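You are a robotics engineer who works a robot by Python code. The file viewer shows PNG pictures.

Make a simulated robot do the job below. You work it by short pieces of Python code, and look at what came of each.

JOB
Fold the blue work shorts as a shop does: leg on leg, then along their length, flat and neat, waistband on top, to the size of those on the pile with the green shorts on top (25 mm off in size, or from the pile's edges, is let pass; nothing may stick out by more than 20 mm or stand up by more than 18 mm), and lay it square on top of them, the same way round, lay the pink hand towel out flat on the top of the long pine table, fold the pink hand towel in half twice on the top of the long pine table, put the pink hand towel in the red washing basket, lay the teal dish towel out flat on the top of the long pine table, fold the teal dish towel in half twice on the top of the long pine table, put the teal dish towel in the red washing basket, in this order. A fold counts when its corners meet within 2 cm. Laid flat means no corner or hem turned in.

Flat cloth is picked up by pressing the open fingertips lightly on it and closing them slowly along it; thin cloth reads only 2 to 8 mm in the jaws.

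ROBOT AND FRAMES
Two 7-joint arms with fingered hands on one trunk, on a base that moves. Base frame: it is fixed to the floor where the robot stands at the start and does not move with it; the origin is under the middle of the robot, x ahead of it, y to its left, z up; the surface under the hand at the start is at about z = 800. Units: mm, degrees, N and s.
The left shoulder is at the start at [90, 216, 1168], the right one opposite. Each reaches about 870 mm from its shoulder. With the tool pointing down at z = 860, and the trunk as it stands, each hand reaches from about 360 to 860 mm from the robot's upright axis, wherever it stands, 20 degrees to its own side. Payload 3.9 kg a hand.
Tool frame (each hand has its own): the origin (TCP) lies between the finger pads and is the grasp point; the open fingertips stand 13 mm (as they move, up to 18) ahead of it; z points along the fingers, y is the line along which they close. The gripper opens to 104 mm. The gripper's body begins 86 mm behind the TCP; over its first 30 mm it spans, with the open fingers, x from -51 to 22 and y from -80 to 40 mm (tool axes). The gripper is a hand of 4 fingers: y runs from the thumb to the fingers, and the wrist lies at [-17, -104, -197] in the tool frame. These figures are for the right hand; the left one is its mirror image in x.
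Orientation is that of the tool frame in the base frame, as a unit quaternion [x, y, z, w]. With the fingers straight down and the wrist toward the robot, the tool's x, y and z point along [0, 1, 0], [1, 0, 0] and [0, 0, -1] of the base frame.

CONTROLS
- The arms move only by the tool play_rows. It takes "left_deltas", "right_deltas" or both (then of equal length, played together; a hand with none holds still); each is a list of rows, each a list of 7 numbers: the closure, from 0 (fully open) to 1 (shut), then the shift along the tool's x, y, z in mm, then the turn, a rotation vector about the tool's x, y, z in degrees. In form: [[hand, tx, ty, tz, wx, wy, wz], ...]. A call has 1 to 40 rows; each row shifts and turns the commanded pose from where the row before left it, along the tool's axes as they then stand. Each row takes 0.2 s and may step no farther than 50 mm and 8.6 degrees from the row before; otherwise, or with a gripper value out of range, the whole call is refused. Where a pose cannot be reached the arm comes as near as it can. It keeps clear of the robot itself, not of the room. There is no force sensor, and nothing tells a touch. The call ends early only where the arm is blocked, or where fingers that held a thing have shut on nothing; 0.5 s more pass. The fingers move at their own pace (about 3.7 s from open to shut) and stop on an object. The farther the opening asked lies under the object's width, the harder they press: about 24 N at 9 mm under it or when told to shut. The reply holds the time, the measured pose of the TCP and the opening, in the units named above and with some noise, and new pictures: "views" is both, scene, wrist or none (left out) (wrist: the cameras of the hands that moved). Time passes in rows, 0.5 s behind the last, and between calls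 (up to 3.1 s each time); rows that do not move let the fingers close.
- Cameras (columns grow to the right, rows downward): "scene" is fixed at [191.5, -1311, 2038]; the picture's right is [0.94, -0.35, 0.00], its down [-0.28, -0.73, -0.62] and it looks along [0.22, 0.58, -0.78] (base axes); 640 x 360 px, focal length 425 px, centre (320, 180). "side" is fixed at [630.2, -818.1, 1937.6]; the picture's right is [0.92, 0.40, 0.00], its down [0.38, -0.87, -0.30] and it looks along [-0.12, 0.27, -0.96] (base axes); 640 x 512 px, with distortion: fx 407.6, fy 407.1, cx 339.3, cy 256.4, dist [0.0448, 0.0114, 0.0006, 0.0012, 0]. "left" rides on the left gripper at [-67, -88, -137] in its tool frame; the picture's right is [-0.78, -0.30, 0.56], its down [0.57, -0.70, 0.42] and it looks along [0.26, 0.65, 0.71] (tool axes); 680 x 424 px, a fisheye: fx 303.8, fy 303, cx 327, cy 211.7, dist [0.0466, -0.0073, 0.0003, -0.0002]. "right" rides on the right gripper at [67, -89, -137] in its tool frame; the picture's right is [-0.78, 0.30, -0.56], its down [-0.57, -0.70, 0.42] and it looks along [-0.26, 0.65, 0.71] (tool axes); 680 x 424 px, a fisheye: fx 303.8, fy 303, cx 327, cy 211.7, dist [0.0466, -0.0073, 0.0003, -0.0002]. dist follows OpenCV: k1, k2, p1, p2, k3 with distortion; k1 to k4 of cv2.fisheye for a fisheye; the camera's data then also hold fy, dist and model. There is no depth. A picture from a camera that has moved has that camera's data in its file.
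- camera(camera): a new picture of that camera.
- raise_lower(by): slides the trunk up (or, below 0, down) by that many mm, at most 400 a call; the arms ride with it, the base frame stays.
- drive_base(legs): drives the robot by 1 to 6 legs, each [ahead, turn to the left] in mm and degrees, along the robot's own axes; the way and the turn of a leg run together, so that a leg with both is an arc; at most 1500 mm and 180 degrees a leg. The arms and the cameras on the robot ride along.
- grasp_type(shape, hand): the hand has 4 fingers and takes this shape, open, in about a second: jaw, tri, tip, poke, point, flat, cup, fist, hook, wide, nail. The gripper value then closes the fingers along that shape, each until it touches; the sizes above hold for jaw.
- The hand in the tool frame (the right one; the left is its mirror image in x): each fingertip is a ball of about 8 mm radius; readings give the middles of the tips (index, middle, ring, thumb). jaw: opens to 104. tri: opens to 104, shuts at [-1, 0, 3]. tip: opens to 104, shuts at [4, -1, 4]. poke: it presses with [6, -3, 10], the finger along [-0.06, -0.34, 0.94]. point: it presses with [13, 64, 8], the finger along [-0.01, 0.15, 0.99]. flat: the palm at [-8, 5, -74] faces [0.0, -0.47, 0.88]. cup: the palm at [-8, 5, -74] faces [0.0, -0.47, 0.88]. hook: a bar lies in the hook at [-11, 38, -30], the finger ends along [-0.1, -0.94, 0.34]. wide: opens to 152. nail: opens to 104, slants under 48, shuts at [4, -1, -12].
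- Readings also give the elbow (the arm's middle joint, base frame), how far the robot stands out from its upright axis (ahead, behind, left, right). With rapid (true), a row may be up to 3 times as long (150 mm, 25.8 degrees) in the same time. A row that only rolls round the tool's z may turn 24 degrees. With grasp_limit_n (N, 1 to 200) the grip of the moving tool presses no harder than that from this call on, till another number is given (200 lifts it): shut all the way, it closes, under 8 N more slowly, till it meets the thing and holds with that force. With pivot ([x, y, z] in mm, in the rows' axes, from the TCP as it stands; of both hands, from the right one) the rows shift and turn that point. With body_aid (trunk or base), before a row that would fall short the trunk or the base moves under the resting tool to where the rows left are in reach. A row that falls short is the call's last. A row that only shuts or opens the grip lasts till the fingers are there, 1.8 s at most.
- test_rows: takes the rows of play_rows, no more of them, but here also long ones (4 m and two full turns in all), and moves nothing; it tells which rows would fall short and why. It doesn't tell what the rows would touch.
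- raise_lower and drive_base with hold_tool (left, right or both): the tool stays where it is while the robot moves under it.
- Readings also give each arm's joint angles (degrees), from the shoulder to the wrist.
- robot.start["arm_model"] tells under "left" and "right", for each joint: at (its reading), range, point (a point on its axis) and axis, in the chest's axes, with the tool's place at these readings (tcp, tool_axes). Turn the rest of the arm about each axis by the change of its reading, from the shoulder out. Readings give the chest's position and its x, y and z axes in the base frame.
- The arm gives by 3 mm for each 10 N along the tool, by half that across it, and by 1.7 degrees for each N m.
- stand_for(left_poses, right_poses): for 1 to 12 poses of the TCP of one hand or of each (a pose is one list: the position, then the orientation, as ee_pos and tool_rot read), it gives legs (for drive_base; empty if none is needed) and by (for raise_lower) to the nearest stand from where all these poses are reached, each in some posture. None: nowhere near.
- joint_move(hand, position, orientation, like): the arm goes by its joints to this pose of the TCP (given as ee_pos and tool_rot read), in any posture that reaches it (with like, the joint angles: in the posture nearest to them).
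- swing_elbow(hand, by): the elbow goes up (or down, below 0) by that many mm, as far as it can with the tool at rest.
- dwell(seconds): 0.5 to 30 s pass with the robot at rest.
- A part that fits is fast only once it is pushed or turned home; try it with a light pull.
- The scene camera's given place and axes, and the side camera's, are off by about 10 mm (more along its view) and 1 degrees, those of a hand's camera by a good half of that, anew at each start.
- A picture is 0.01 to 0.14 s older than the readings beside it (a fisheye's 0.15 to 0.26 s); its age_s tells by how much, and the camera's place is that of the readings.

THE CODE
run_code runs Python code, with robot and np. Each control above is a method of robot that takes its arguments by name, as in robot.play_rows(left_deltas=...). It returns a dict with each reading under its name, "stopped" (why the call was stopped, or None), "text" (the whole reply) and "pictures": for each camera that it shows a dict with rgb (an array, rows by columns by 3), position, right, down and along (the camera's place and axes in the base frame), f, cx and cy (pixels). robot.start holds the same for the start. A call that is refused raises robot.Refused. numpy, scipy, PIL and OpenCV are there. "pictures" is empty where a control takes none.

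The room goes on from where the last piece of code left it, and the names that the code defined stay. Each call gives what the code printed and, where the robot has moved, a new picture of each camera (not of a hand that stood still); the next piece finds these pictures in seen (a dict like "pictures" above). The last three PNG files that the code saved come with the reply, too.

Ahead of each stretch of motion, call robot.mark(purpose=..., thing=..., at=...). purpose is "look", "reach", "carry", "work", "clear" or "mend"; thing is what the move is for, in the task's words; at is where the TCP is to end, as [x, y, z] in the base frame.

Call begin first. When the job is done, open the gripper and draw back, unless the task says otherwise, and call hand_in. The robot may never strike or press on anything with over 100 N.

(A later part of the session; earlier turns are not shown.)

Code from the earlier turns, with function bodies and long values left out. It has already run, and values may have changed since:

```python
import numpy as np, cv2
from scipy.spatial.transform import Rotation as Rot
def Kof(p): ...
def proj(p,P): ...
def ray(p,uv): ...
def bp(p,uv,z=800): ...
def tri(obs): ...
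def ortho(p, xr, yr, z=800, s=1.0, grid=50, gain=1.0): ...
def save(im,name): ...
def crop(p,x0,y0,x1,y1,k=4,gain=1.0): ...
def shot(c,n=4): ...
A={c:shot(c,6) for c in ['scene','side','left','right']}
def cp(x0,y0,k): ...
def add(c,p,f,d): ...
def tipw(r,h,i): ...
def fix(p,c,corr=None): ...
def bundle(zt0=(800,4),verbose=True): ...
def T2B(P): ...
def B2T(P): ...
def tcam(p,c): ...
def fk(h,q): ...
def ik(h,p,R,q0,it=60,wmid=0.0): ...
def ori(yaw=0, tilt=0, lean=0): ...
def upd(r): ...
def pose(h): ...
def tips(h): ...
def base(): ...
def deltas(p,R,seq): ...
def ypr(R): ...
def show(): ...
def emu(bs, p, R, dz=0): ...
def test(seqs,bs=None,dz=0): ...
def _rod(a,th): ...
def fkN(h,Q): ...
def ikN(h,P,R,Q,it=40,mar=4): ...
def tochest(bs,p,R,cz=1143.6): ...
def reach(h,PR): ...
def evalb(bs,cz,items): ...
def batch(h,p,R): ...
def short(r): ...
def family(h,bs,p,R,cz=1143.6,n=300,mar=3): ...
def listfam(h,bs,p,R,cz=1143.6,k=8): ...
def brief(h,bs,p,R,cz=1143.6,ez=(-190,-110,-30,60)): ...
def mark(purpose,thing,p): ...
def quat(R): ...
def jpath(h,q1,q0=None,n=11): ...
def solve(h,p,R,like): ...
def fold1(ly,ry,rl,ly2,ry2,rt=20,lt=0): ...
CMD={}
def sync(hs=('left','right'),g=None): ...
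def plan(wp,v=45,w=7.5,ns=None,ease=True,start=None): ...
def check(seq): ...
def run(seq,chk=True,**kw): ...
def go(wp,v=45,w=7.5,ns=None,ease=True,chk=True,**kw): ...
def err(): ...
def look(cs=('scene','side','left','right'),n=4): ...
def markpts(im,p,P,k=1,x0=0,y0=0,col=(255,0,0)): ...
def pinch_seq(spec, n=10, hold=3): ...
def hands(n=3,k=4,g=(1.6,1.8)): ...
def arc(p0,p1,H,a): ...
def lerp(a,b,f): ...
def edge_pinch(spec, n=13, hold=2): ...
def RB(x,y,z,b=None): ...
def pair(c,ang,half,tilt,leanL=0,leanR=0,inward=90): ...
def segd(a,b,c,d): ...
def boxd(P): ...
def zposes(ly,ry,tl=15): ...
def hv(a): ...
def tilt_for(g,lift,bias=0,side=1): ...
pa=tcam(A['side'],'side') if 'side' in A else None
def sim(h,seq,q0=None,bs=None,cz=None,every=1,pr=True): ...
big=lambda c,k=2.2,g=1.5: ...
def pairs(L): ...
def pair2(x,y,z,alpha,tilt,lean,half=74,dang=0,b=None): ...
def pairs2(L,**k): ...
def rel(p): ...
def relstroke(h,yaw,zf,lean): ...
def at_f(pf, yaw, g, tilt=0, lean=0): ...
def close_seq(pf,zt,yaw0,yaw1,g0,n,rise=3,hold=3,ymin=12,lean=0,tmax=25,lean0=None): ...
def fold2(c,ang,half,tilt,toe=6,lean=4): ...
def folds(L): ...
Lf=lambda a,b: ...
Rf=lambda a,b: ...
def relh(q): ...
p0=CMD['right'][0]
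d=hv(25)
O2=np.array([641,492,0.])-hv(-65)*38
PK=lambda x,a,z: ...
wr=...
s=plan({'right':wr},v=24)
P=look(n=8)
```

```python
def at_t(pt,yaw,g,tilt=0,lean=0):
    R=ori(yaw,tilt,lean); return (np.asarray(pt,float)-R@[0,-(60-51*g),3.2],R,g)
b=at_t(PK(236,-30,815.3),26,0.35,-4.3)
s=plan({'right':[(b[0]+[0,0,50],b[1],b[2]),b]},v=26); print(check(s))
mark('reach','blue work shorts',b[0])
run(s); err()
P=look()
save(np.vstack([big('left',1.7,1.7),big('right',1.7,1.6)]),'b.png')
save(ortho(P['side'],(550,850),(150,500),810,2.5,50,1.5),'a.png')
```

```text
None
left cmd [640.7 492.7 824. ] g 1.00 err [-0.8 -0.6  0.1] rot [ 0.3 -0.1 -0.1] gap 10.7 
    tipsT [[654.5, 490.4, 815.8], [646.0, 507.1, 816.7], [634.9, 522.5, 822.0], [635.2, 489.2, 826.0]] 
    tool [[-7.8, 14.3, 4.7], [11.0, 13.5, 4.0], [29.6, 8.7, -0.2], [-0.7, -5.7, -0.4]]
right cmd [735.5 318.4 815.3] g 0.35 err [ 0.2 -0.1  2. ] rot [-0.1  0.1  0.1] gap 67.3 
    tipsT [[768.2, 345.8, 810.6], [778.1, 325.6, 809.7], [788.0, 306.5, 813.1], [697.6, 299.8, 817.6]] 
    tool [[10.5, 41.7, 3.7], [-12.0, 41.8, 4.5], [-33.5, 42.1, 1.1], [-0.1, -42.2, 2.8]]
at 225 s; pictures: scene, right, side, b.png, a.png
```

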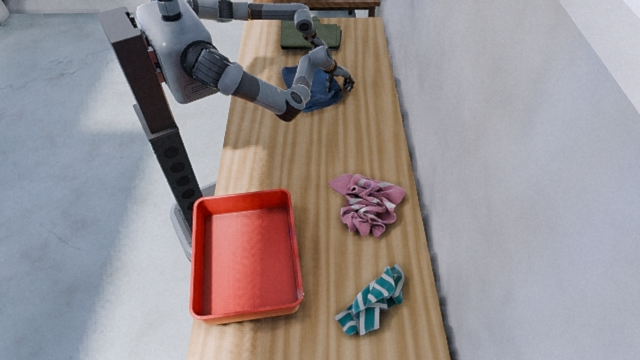

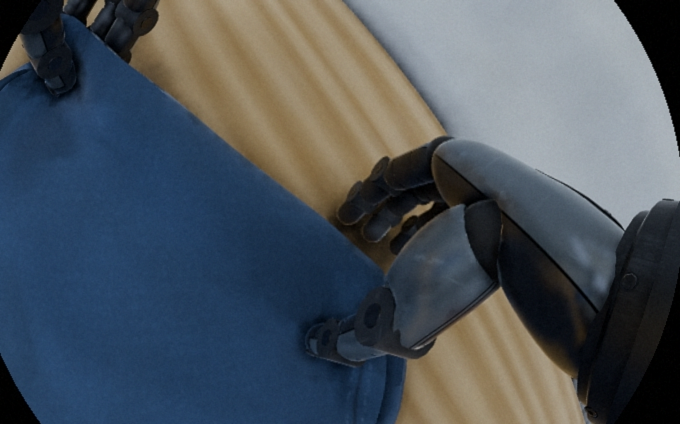

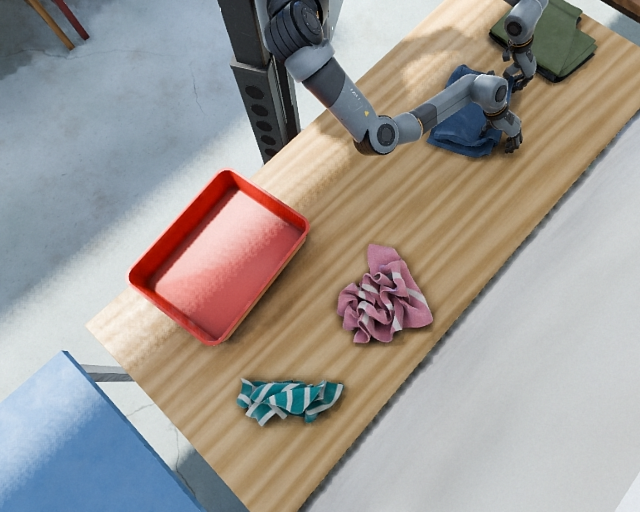

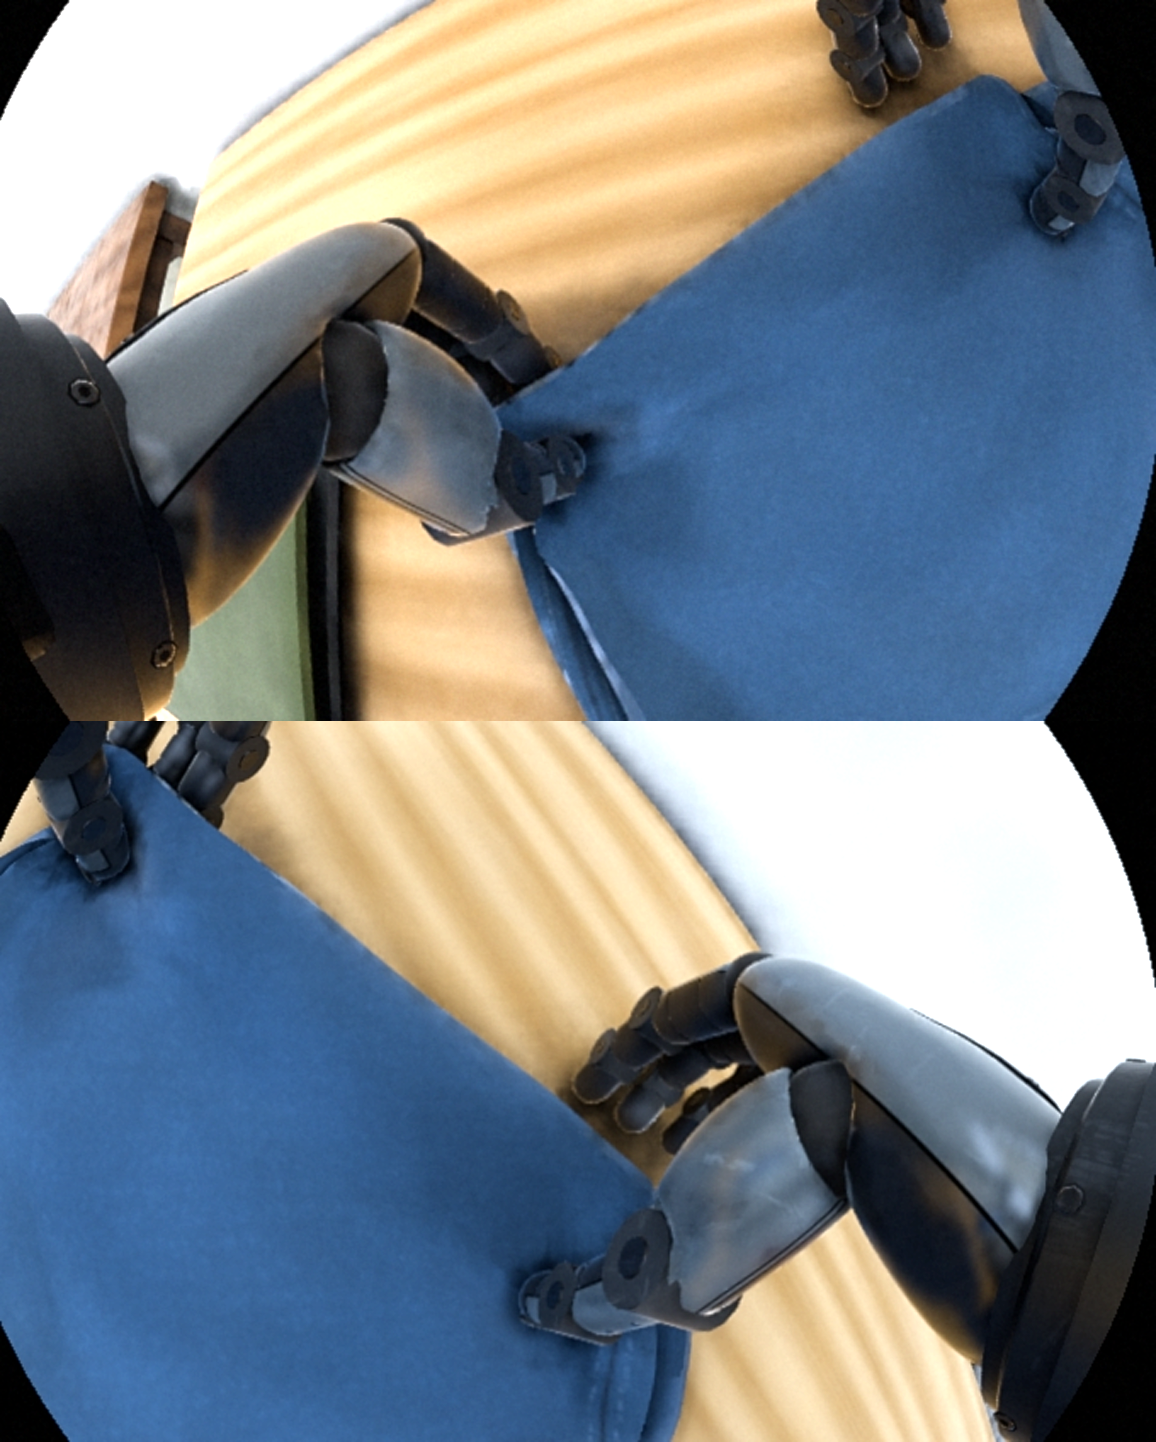

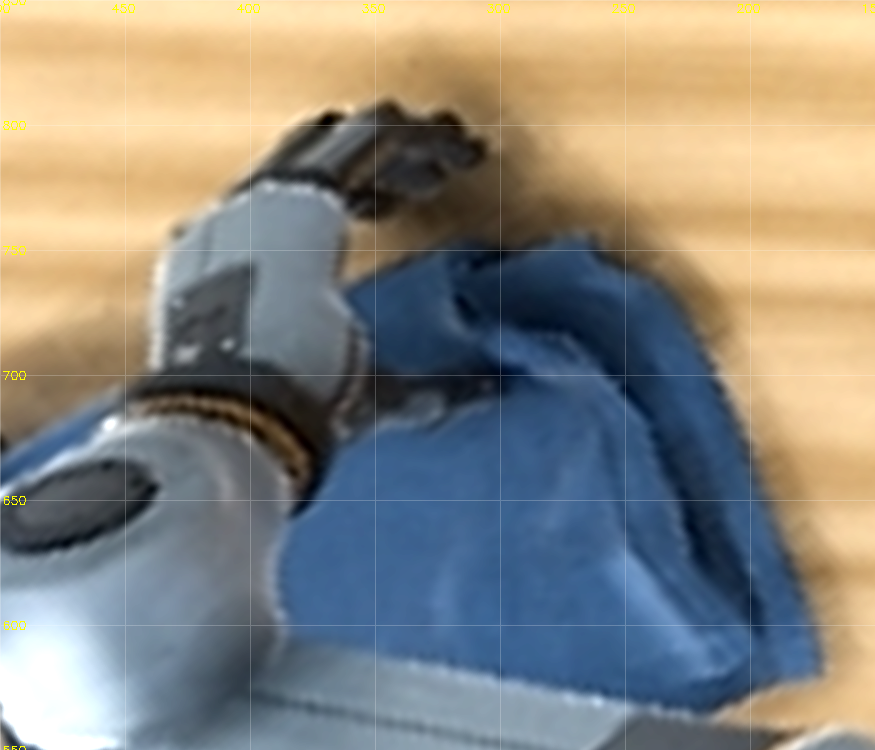

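```python
def close_seq_t(pt,zf,yaw0,yaw1,g0,n,rise=2,hold=3,ymin=12,lean=0,tmax=20):
    out=[]
    for i in range(1,n+1):
        f=i/n; g=g0+(1-g0)*f; y=max(60-51*g,ymin); p=np.array(pt,float); p[2]+=rise*np.clip((g-0.75)/0.25,0,1)
        t=-min(tmax,np.degrees(np.arcsin((p[2]-zf-0.7)/(2*y))))
        R=ori(lerp(yaw0,yaw1,min(1,2.5*f)),t,lean)
        out.append((p-R@[0,-y,3.2],R,g))
    return out+[out[-1]]*hold
sr=close_seq_t(PK(236,-30,815.8),808.8,26,26,0.35,14,rise=1)
run({'right':sr},grasp_limit_n=20); err()
P=look()
save(np.vstack([big('left',1.7,1.7),big('right',1.7,1.6)]),'b.png')
save(ortho(P['side'],(550,850),(150,500),810,2.5,50,1.5),'a.png')
```

```text
left cmd [640.7 492.7 824. ] g 1.00 err [-0.7 -1.1 -0.2] rot [ 0.3 -0.1 -0.1] gap 10.7 
    tipsT [[654.7, 489.9, 815.5], [646.2, 506.7, 816.4], [635.1, 522.0, 821.7], [635.4, 488.7, 825.7]] 
    tool [[-7.8, 14.3, 4.7], [11.0, 13.5, 4.0], [29.6, 8.7, -0.2], [-0.7, -5.7, -0.4]]
right cmd [708.6 305.3 816.2] g 1.00 err [0.3 0.6 1.6] rot [-0.2  0.2 -0.1] gap 0.0 
    tipsT [[707.4, 312.8, 814.3], [716.5, 297.3, 812.7], [722.7, 280.0, 817.1], [692.8, 297.9, 820.1]] 
    tool [[6.9, 2.6, 2.9], [-11.1, 4.4, 3.9], [-29.3, 1.1, 0.2], [-0.1, -17.9, 3.2]]
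at 228 s; pictures: scene, right, side, b.png, a.png
```

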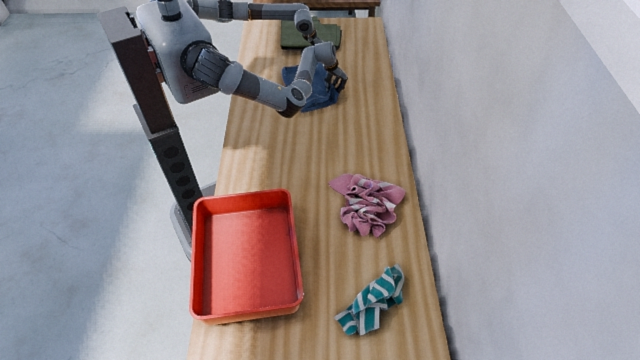

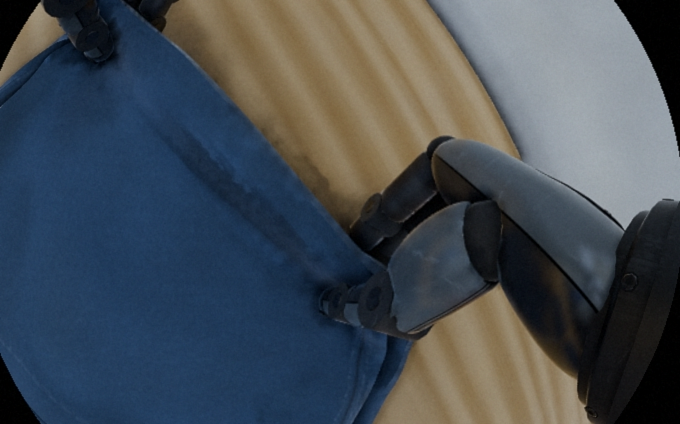

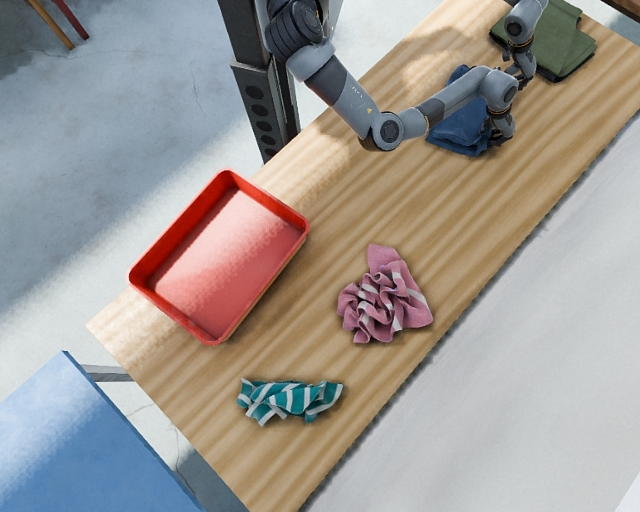

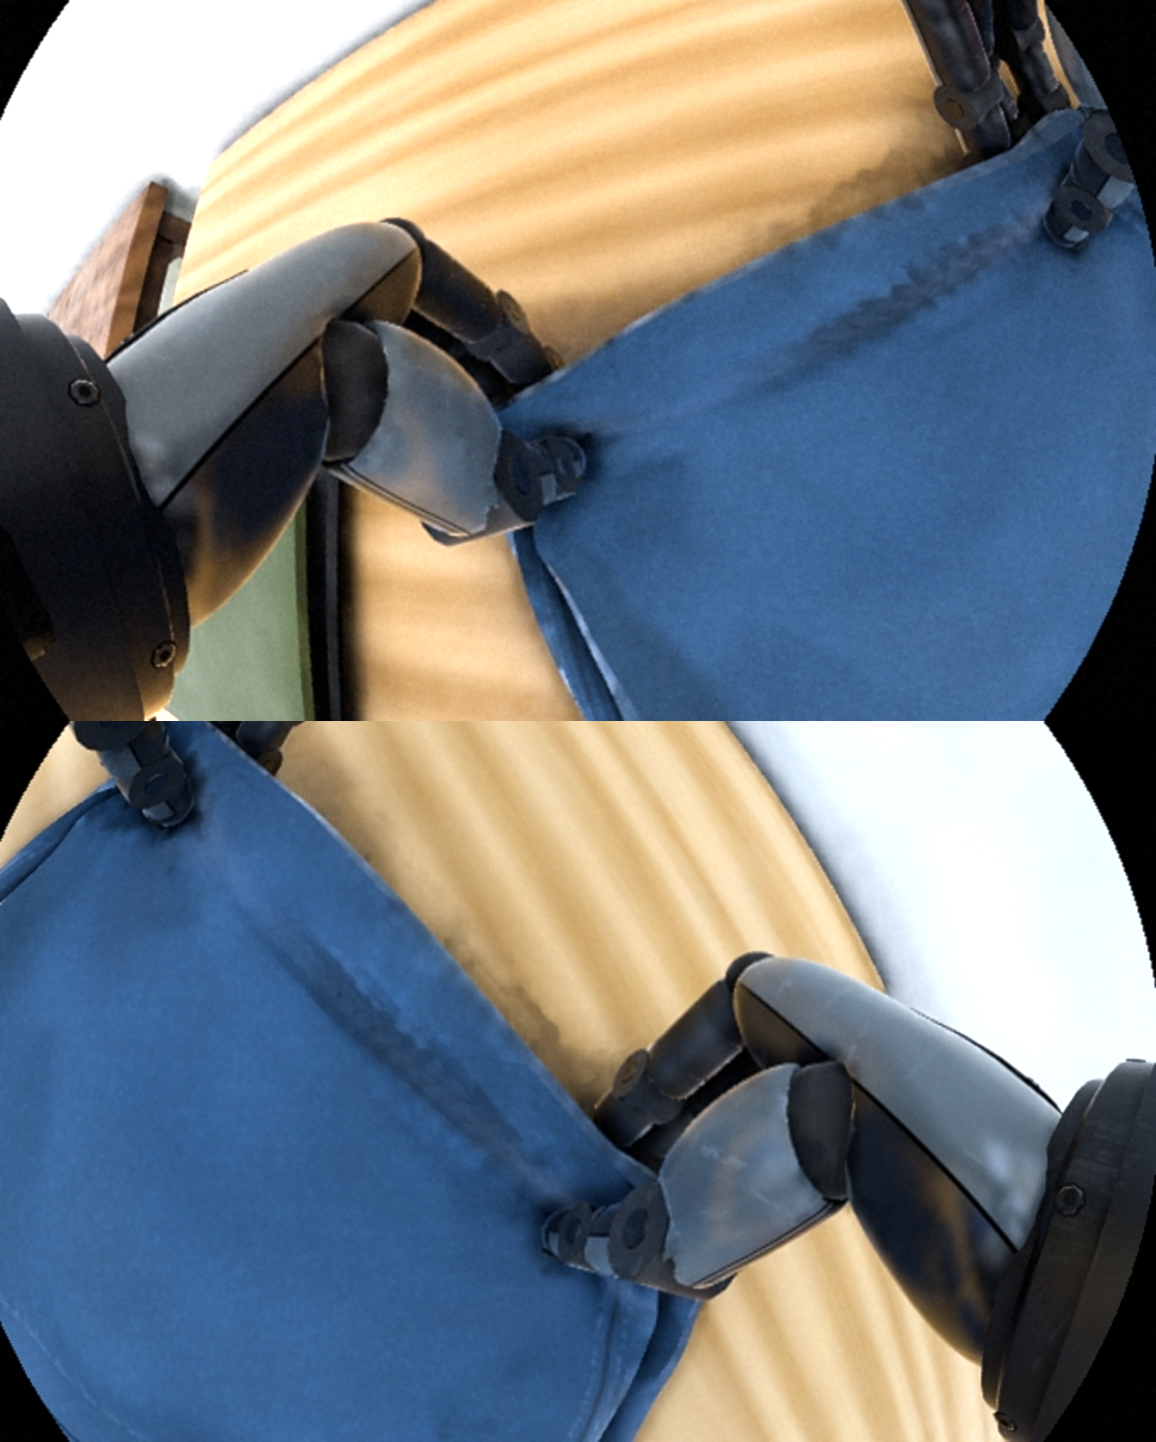

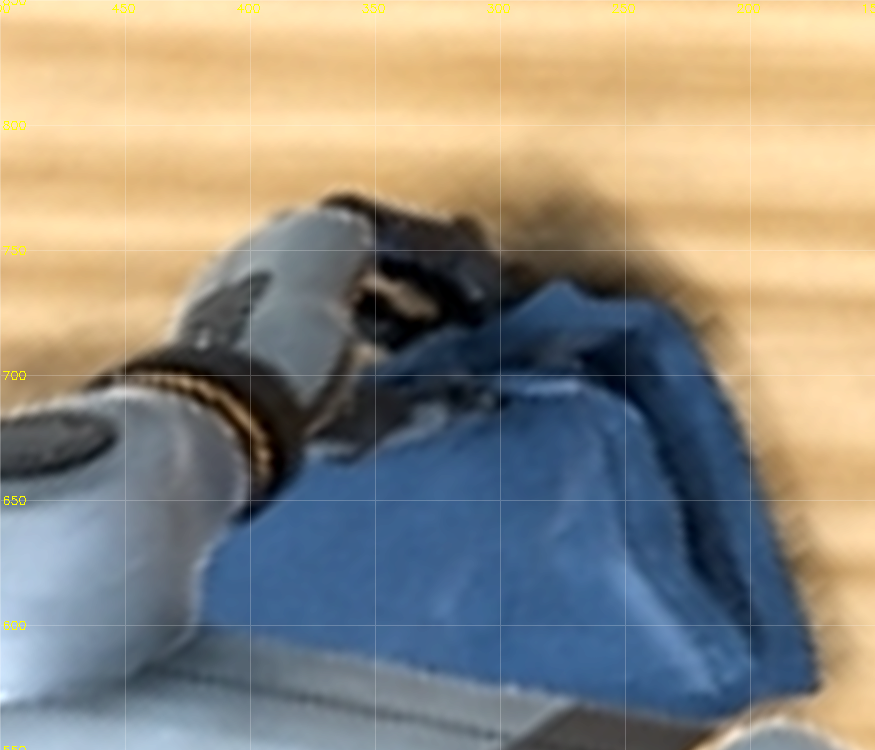

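```python
def fold3(c,ang,tilt,toe=5,lean=4,half=100.5,dz=0,da=0):
    # c: middle between the two pinch points; right pinch sits at tool y=-7, left at +4; dz: right lower by; da: right ahead by
    d=hv(ang+90); c=np.asarray(c,float); off=np.array([0,0,-dz/2])+hv(ang)*da/2
    hh=np.sqrt(half**2-off@off)
    RL=ori(ang-toe,tilt,-lean); RR=ori(ang+toe,tilt,lean)
    return (c+d*hh-off-RL@[0,4,0],RL,1),(c-d*hh+off-RR@[0,-7,0],RR,1)
def folds3(L): 
    W=[fold3(*a[:3],**(a[3] if len(a)>3 else {})) for a in L]; return {'left':[w[0] for w in W],'right':[w[1] for w in W]}
pl=CMD['left'][0]+CMD['left'][1]@[0,4,0]; pr=CMD['right'][0]+CMD['right'][1]@[0,-7,0]; print(pl,pr,np.linalg.norm(pl-pr))
c0=(pl+pr)/2
wp=folds3([(c0-hv(25)*45+[0,0,110],23,-8,dict(toe=1,lean=1,dz=10,da=-8)),(RB(520,20,1105),32,5,dict(toe=3,lean=3,dz=15))])
s=plan(wp,v=28); print(check(s)); oL=sim('left',s['left'],every=4); oR=sim('right',s['right'],every=4)
bs=np.array([149,335,69.5]); 
LAY=[((609,915,1068),90,20,dict(toe=8,lean=8,dz=15)),((609,850,978),90,20,dict(toe=8,lean=7,dz=12,da=4)),((609,762,902),90,20,dict(toe=8,lean=5,dz=6,da=10)),((609,654,842),90,20,dict(toe=8,lean=4,da=14))]
w2=folds3(LAY)
st={h:(lambda a:(RB(*( [ (a[0]-RB(0,0,0))@hv(base()[2]), (a[0]-RB(0,0,0))@hv(base()[2]+90), a[0][2] ]),b=bs),Rot.from_euler('z',bs[2]-base()[2],degrees=True).as_matrix()@a[1],1))(wp[h][-1]) for h in wp}
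s2=plan(w2,v=35,start=st)
sim('left',s2['left'],q0=oL[-1][0],bs=bs,every=3); sim('right',s2['right'],q0=oR[-1][0],bs=bs,every=3);
```

```text
[644.2 494.3 823. ] [702.6 302.4 818.3] 200.71283426710886
None
0 [637. 492. 833.] e 0.0 [48, 34, -42, 62, -132, 66, -157] el [ 242.  496. 1095.] wr [ 583.  485. 1049.] box 472.0
4 [599. 475. 923.] e 0.0 [44, 47, -38, 87, -130, 72, -150] el [ 188.  535. 1115.] wr [ 524.  466. 1133.] box 412.0
8 [ 561.  448. 1017.] e 0.0 [43, 57, -31, 108, -129, 80, -138] el [ 153.  556. 1143.] wr [ 463.  427. 1217.] box 340.0
12 [ 527.  412. 1104.] e 0.0 [47, 61, -25, 122, -126, 91, -127] el [ 148.  565. 1172.] wr [ 410.  378. 1291.] box 268.0
13 [ 524.  408. 1112.] e 0.0 [47, 61, -24, 123, -126, 92, -126] el [ 149.  566. 1175.] wr [ 405.  373. 1298.] box 262.0
0 [706. 304. 824.] e 0.0 [45, 25, -54, 79, 34, -76, 58] el [ 544.  -54. 1059.] wr [ 675.  270. 1043.] box 445.0
4 [678. 291. 912.] e 0.0 [42, 32, -51, 101, 28, -87, 66] el [ 550.  -94. 1061.] wr [ 621.  243. 1122.] box 384.0
8 [ 656.  271. 1004.] e 0.0 [41, 38, -45, 119, 28, -93, 65] el [ 560. -123. 1076.] wr [ 583.  202. 1203.] box 331.0
12 [ 640.  247. 1090.] e 0.0 [42, 43, -37, 131, 33, -98, 62] el [ 570. -143. 1096.] wr [ 557.  157. 1277.] box 287.0
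13 [ 639.  244. 1098.] e 0.0 [42, 44, -36, 132, 34, -98, 61] el [ 570. -144. 1098.] wr [ 555.  153. 1284.] box 283.0
0 [ 232.  861. 1112.] e 0.0 [50, 58, -27, 121, -129, 92, -125] el [-157.  745. 1173.] wr [ 164.  756. 1297.] box 269.0
3 [ 347.  891. 1109.] e 0.0 [64, 40, -39, 104, -143, 93, -119] el [ -47.  776. 1174.] wr [ 279.  771. 1284.] box 324.0
6 [ 443.  906. 1100.] e 0.0 [72, 24, -45, 87, -154, 90, -113] el [  41.  771. 1183.] wr [ 376.  771. 1265.] box 358.0
9 [ 498.  911. 1086.] e 0.0 [77, 15, -51, 74, -160, 86, -105] el [  92.  757. 1196.] wr [ 435.  761. 1239.] box 369.0
12 [ 508.  902. 1056.] e 0.0 [80, 14, -60, 73, -160, 85, -95] el [ 104.  753. 1203.] wr [ 449.  743. 1201.] box 358.0
15 [508. 839. 976.] e 0.0 [79, 10, -72, 76, -160, 87, -82] el [ 117.  742. 1187.] wr [ 451.  679. 1122.] box 301.0
18 [508. 772. 917.] e 0.0 [78, 3, -81, 76, -160, 91, -73] el [ 144.  720. 1171.] wr [ 455.  613. 1064.] box 246.0
21 [508. 699. 869.] e 0.0 [77, -6, -88, 73, -160, 95, -65] el [ 174.  685. 1152.] wr [ 457.  539. 1016.] box 197.0
24 [508. 643. 841.] e 0.0 [75, -14, -92, 68, -160, 98, -61] el [ 195.  651. 1137.] wr [458. 483. 988.] box 177.0
0 [ 426.  815. 1098.] e 0.0 [41, 45, -34, 130, 35, -95, 58] el [ 611.  457. 1100.] wr [ 422.  690. 1283.] box 298.0
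3 [ 543.  876. 1095.] e 0.0 [39, 50, -25, 112, 45, -75, 37] el [ 628.  434. 1112.] wr [ 555.  739. 1271.] box 407.0
6 [ 641.  910. 1087.] e 0.0 [41, 52, -20, 94, 59, -63, 15] el [ 634.  436. 1125.] wr [ 671.  762. 1252.] box 501.0
9 [ 698.  921. 1074.] e 0.0 [43, 51, -17, 79, 72, -58, -7] el [ 633.  445. 1132.] wr [ 746.  765. 1227.] box 560.0
12 [ 709.  913. 1045.] e 0.0 [40, 50, -14, 77, 78, -56, -17] el [ 631.  437. 1119.] wr [ 768.  754. 1191.] box 570.0
15 [709. 853. 969.] e 0.0 [24, 52, -10, 87, 79, -50, -21] el [ 629.  371. 1083.] wr [ 766.  694. 1114.] box 534.0
18 [709. 791. 914.] e 0.0 [9, 53, -6, 94, 81, -45, -26] el [ 620.  309. 1065.] wr [ 762.  632. 1061.] box 501.0
21 [709. 721. 870.] e 0.0 [-5, 53, 0, 100, 85, -42, -34] el [ 603.  248. 1059.] wr [ 760.  562. 1017.] box 474.0
24 [709. 668. 844.] e 0.0 [-15, 52, 5, 103, 90, -41, -42] el [ 585.  208. 1059.] wr [758. 508. 992.] box 461.0
at 228 s; pictures: scene, side
```

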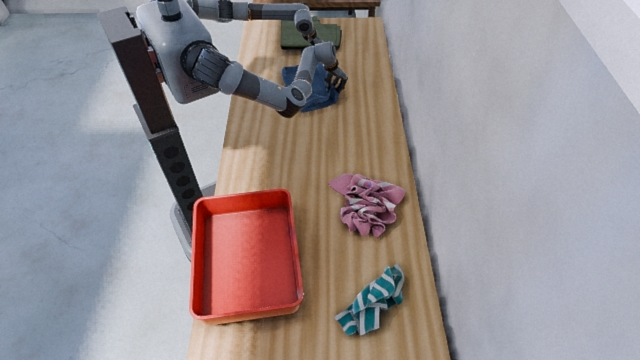

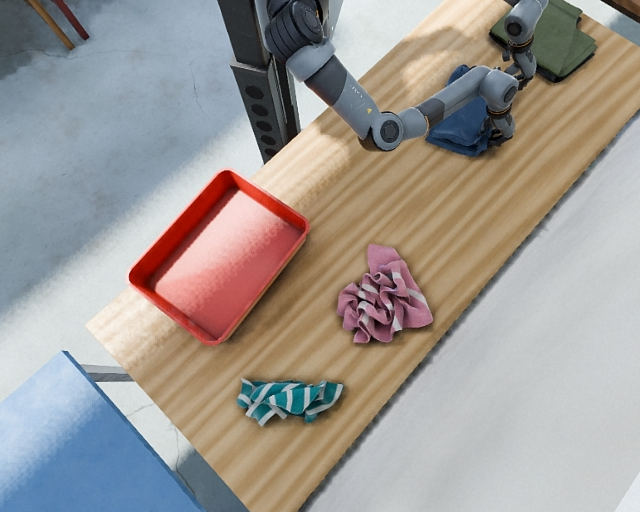

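```python
mark('carry','blue work shorts',wp['right'][-1][0])
run(s); err()
```

```text
left cmd [ 523.9  408.2 1112.2] g 1.00 err [ 0.9  0.2 -0.8] rot [ 0.1 -0.   0.2] gap 10.7 
    tipsT [[541.5, 408.5, 1108.4], [531.6, 424.5, 1108.0], [518.1, 438.5, 1110.8], [520.1, 405.0, 1111.3]] 
    tool [[-7.8, 14.3, 4.7], [11.0, 13.5, 4.0], [29.6, 8.7, -0.2], [-0.7, -5.7, -0.4]]
right cmd [ 639.3  244.1 1098.1] g 1.00 err [-0.3 -0.2 -0.5] rot [ 0.1  0.  -0.2] gap 0.0 
    tipsT [[637.3, 251.3, 1095.3], [648.9, 237.2, 1092.2], [656.8, 220.6, 1096.0], [624.6, 233.9, 1092.9]] 
    tool [[6.9, 2.6, 2.9], [-11.4, 3.8, 5.2], [-29.3, 1.1, 0.2], [-0.1, -17.9, 3.2]]
at 232 s; pictures: scene, right, left, side
```

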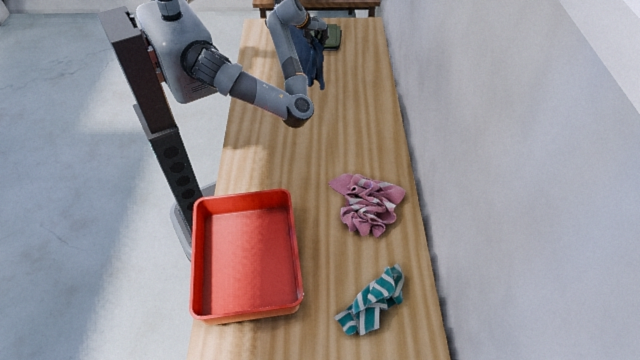

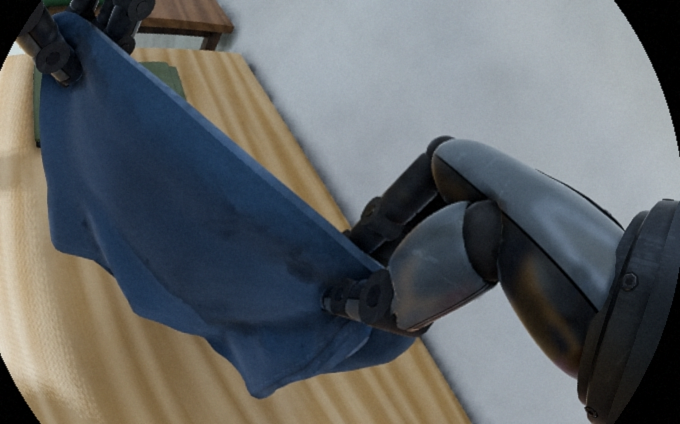

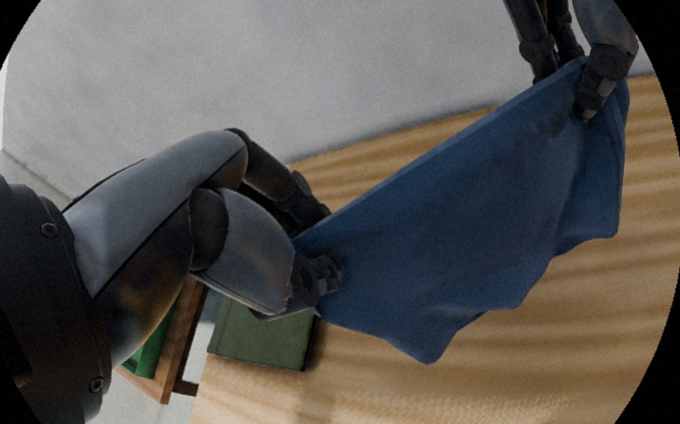

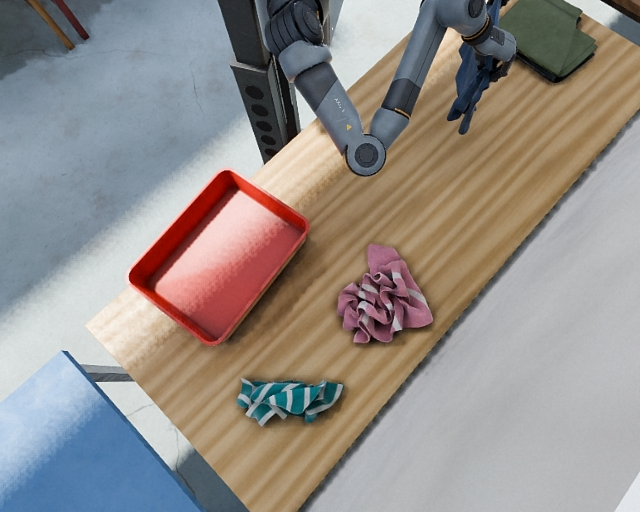

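```python
P=look()
save(np.vstack([big('left',1.7,1.9),big('right',1.7,1.9)]),'b.png')
save(np.hstack([crop(P['side'],400,0,580,200,4,1.6),cv2.resize(crop(P['scene'],260,0,370,125,6,1.7),(704,800))]),'a.png')
```

```text
at 235 s; pictures: b.png, a.png
```

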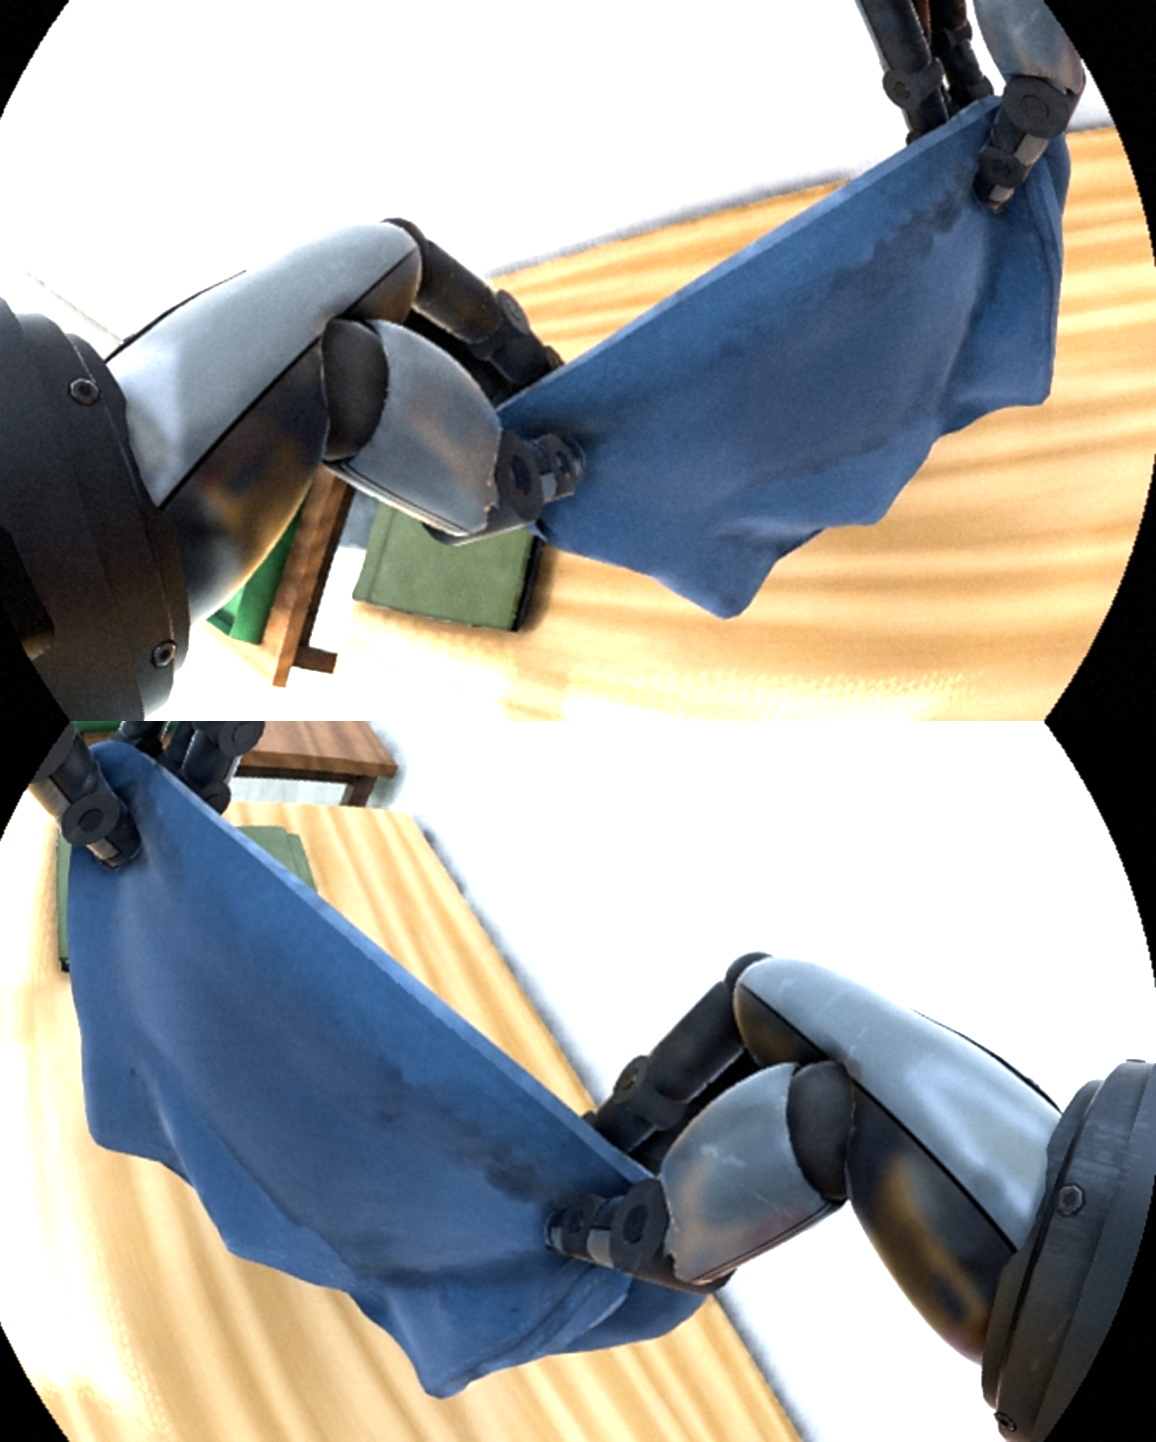

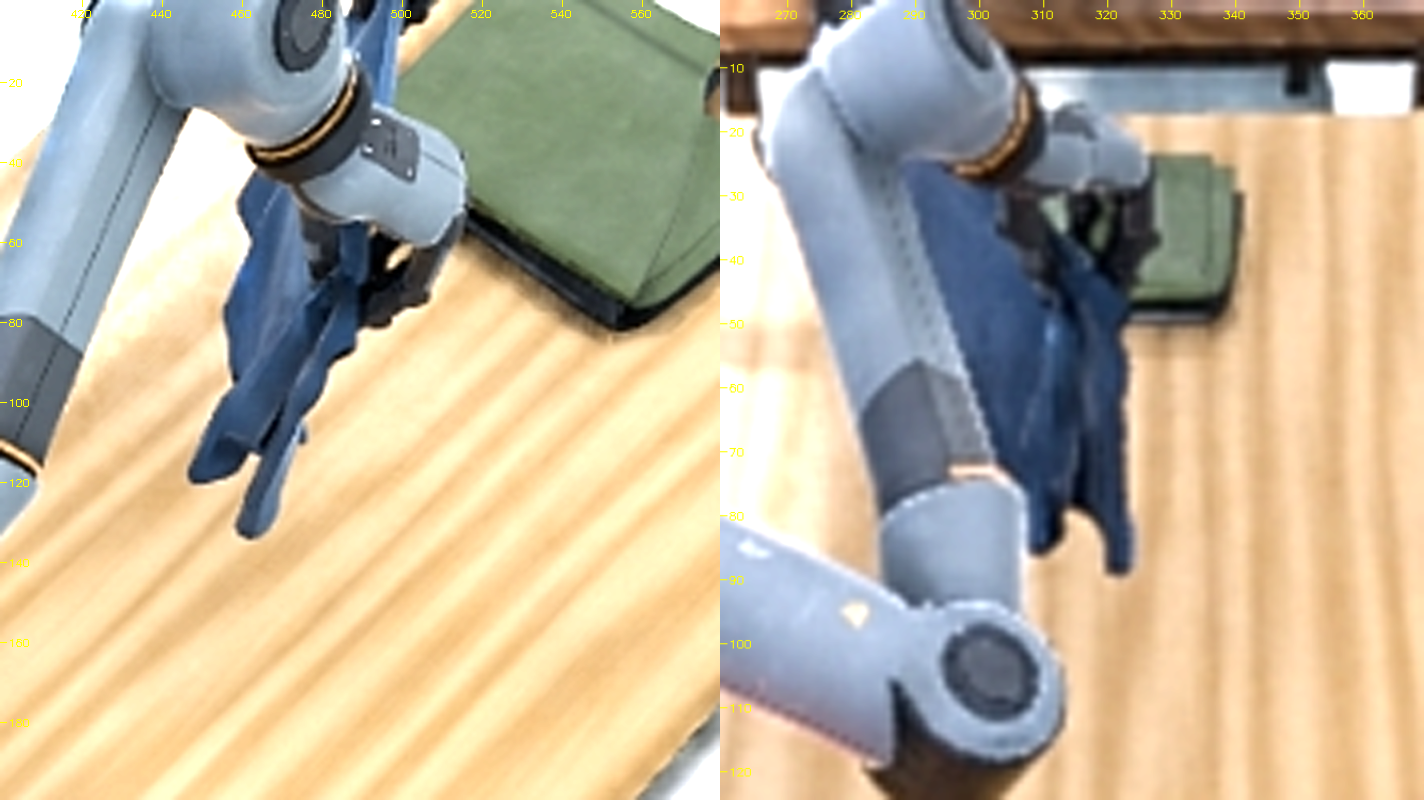

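```python
def relh(q):
    B=CMD['right'][0]+CMD['right'][1]@[0,-7,0]; A_=CMD['left'][0]+CMD['left'][1]@[0,4,0]; e=(B-A_)*[1,1,0]; e/=np.linalg.norm(e); n=np.array([-e[1],e[0],0]); d=q-A_; return np.round([d@e+38,d@n,d[2]])
for nm,obs in [('E outer corner',[(P['side'],(447.5,118.5)),(P['scene'],(308.7,86))]),('R outer corner',[(P['side'],(461.5,133)),(P['scene'],(322,89))]),
  ('E inner',[(P['side'],(459,52)),(P['left'],Lf(735,615))]),('E mid',[(P['side'],(455,78)),(P['left'],Lf(880,522))])]:
    q,e=tri(obs); print(nm,q.round(),relh(q),np.round(e,1))
def roll(b,legs):
    x,y,a=b
    for d,t in legs:
        for k in range(20):
            am=np.radians(a+t/40); x+=d/20*np.cos(am); y+=d/20*np.sin(am); a+=t/20
        cu=x+max(xx*np.cos(np.radians(a))+108*np.sin(np.radians(a)) for xx in (-48,-250))
        print(np.round([x,y,a],1),'column u',round(cu))
roll(base(),[[-60,54],[250,0],[90,-18]])
```

```text
E outer corner [610. 194. 931.] [ 265.  -45. -181.] [0.4 0.4]
R outer corner [665. 198. 911.] [ 291.    4. -202.] [0.8 0.8]
E inner [491. 389. 938.] [  37.  -42. -174.] [2.1 2.1]
E mid [541. 307. 941.] [ 133.  -43. -171.] [1.9 1.9]
[105.9   3.4  83.5] column u 208
[134.2 251.8  83.5] column u 236
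[158.1 338.2  65.5] column u 236
at 235 s; pictures: none, as the robot has not moved
```

```python
mark('carry','blue work shorts',(470,780,1098))
r=upd(robot.drive_base(legs=[[-60,54],[250,0],[90,-18]])); print(r['stopped']); sync(); show()
```

```text
None
t 240.7 stopped None base [157.  346.6  65.4] chest z 1233.7
left [ 264.4  858.9 1110.7] ypr [64.9  4.8 -3. ] gap 10.7 q [46.0, 60.0, -23.0, 123.0, -127.0, 93.0, -127.0] elb [-130.  766. 1168.]
   tips [[-7.8, 14.3, 4.7], [11.0, 13.5, 4.0], [29.6, 8.7, -0.2], [0.1, -4.7, -0.7]]
right [ 453.2  793.8 1097. ] ypr [70.8  5.   3.2] gap 0.0 q [42.0, 45.0, -37.0, 132.0, 34.0, -97.0, 62.0] elb [ 628.  435. 1104.]
   tips [[6.9, 2.6, 2.9], [-10.7, 3.1, 4.9], [-29.5, 0.2, -0.6], [0.7, -18.0, 4.2]]
at 241 s; pictures: scene, right, left, side
```

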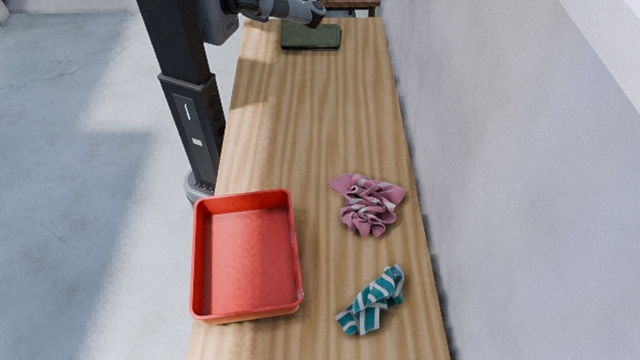

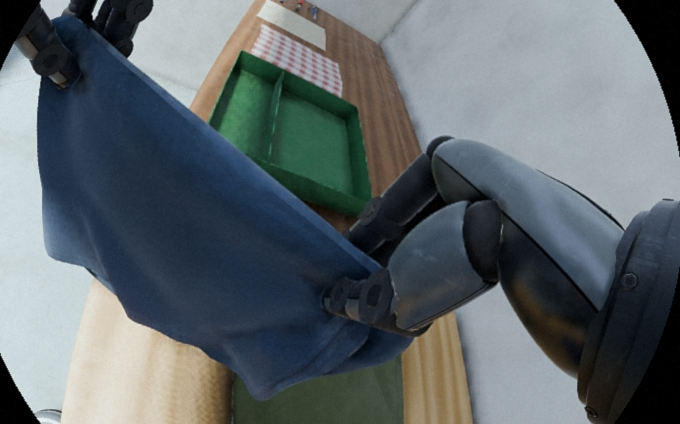

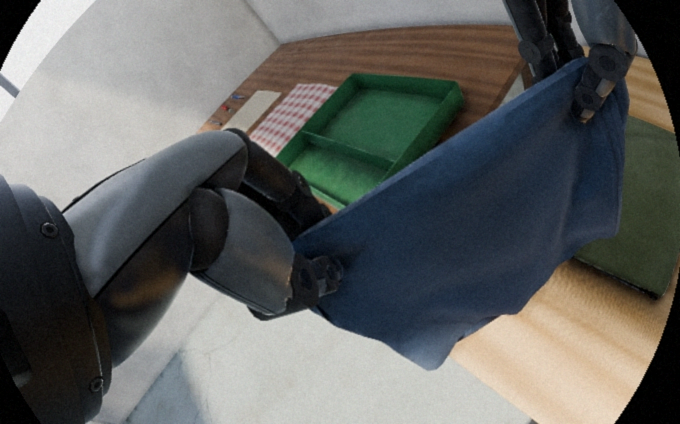

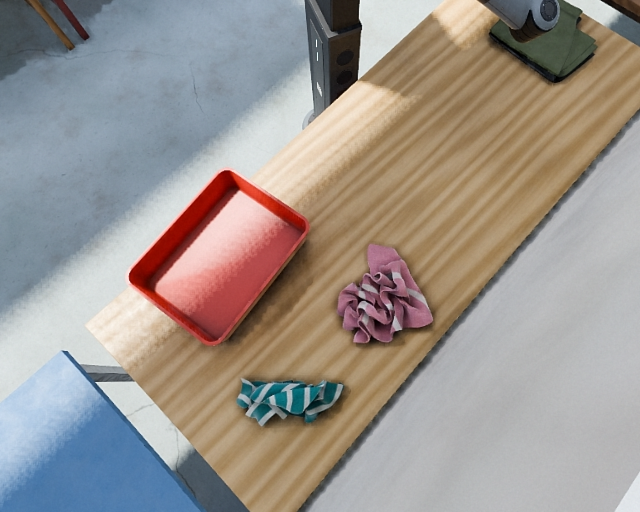

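```python
P=look()
save(np.hstack([ortho(P['left'],(400,850),(550,1000),825,1.8,25,1.6),ortho(P['right'],(400,850),(550,1000),825,1.8,25,1.6)]),'a.png')
PA=tcam(A['scene'],'scene')
save(np.hstack([ortho(pa,(400,850),(550,1000),825,1.8,25,1.4),ortho(P['scene'],(400,850),(550,1000),825,1.8,25,1.4)]),'b.png')
```

```text
at 247 s; pictures: a.png, b.png
```

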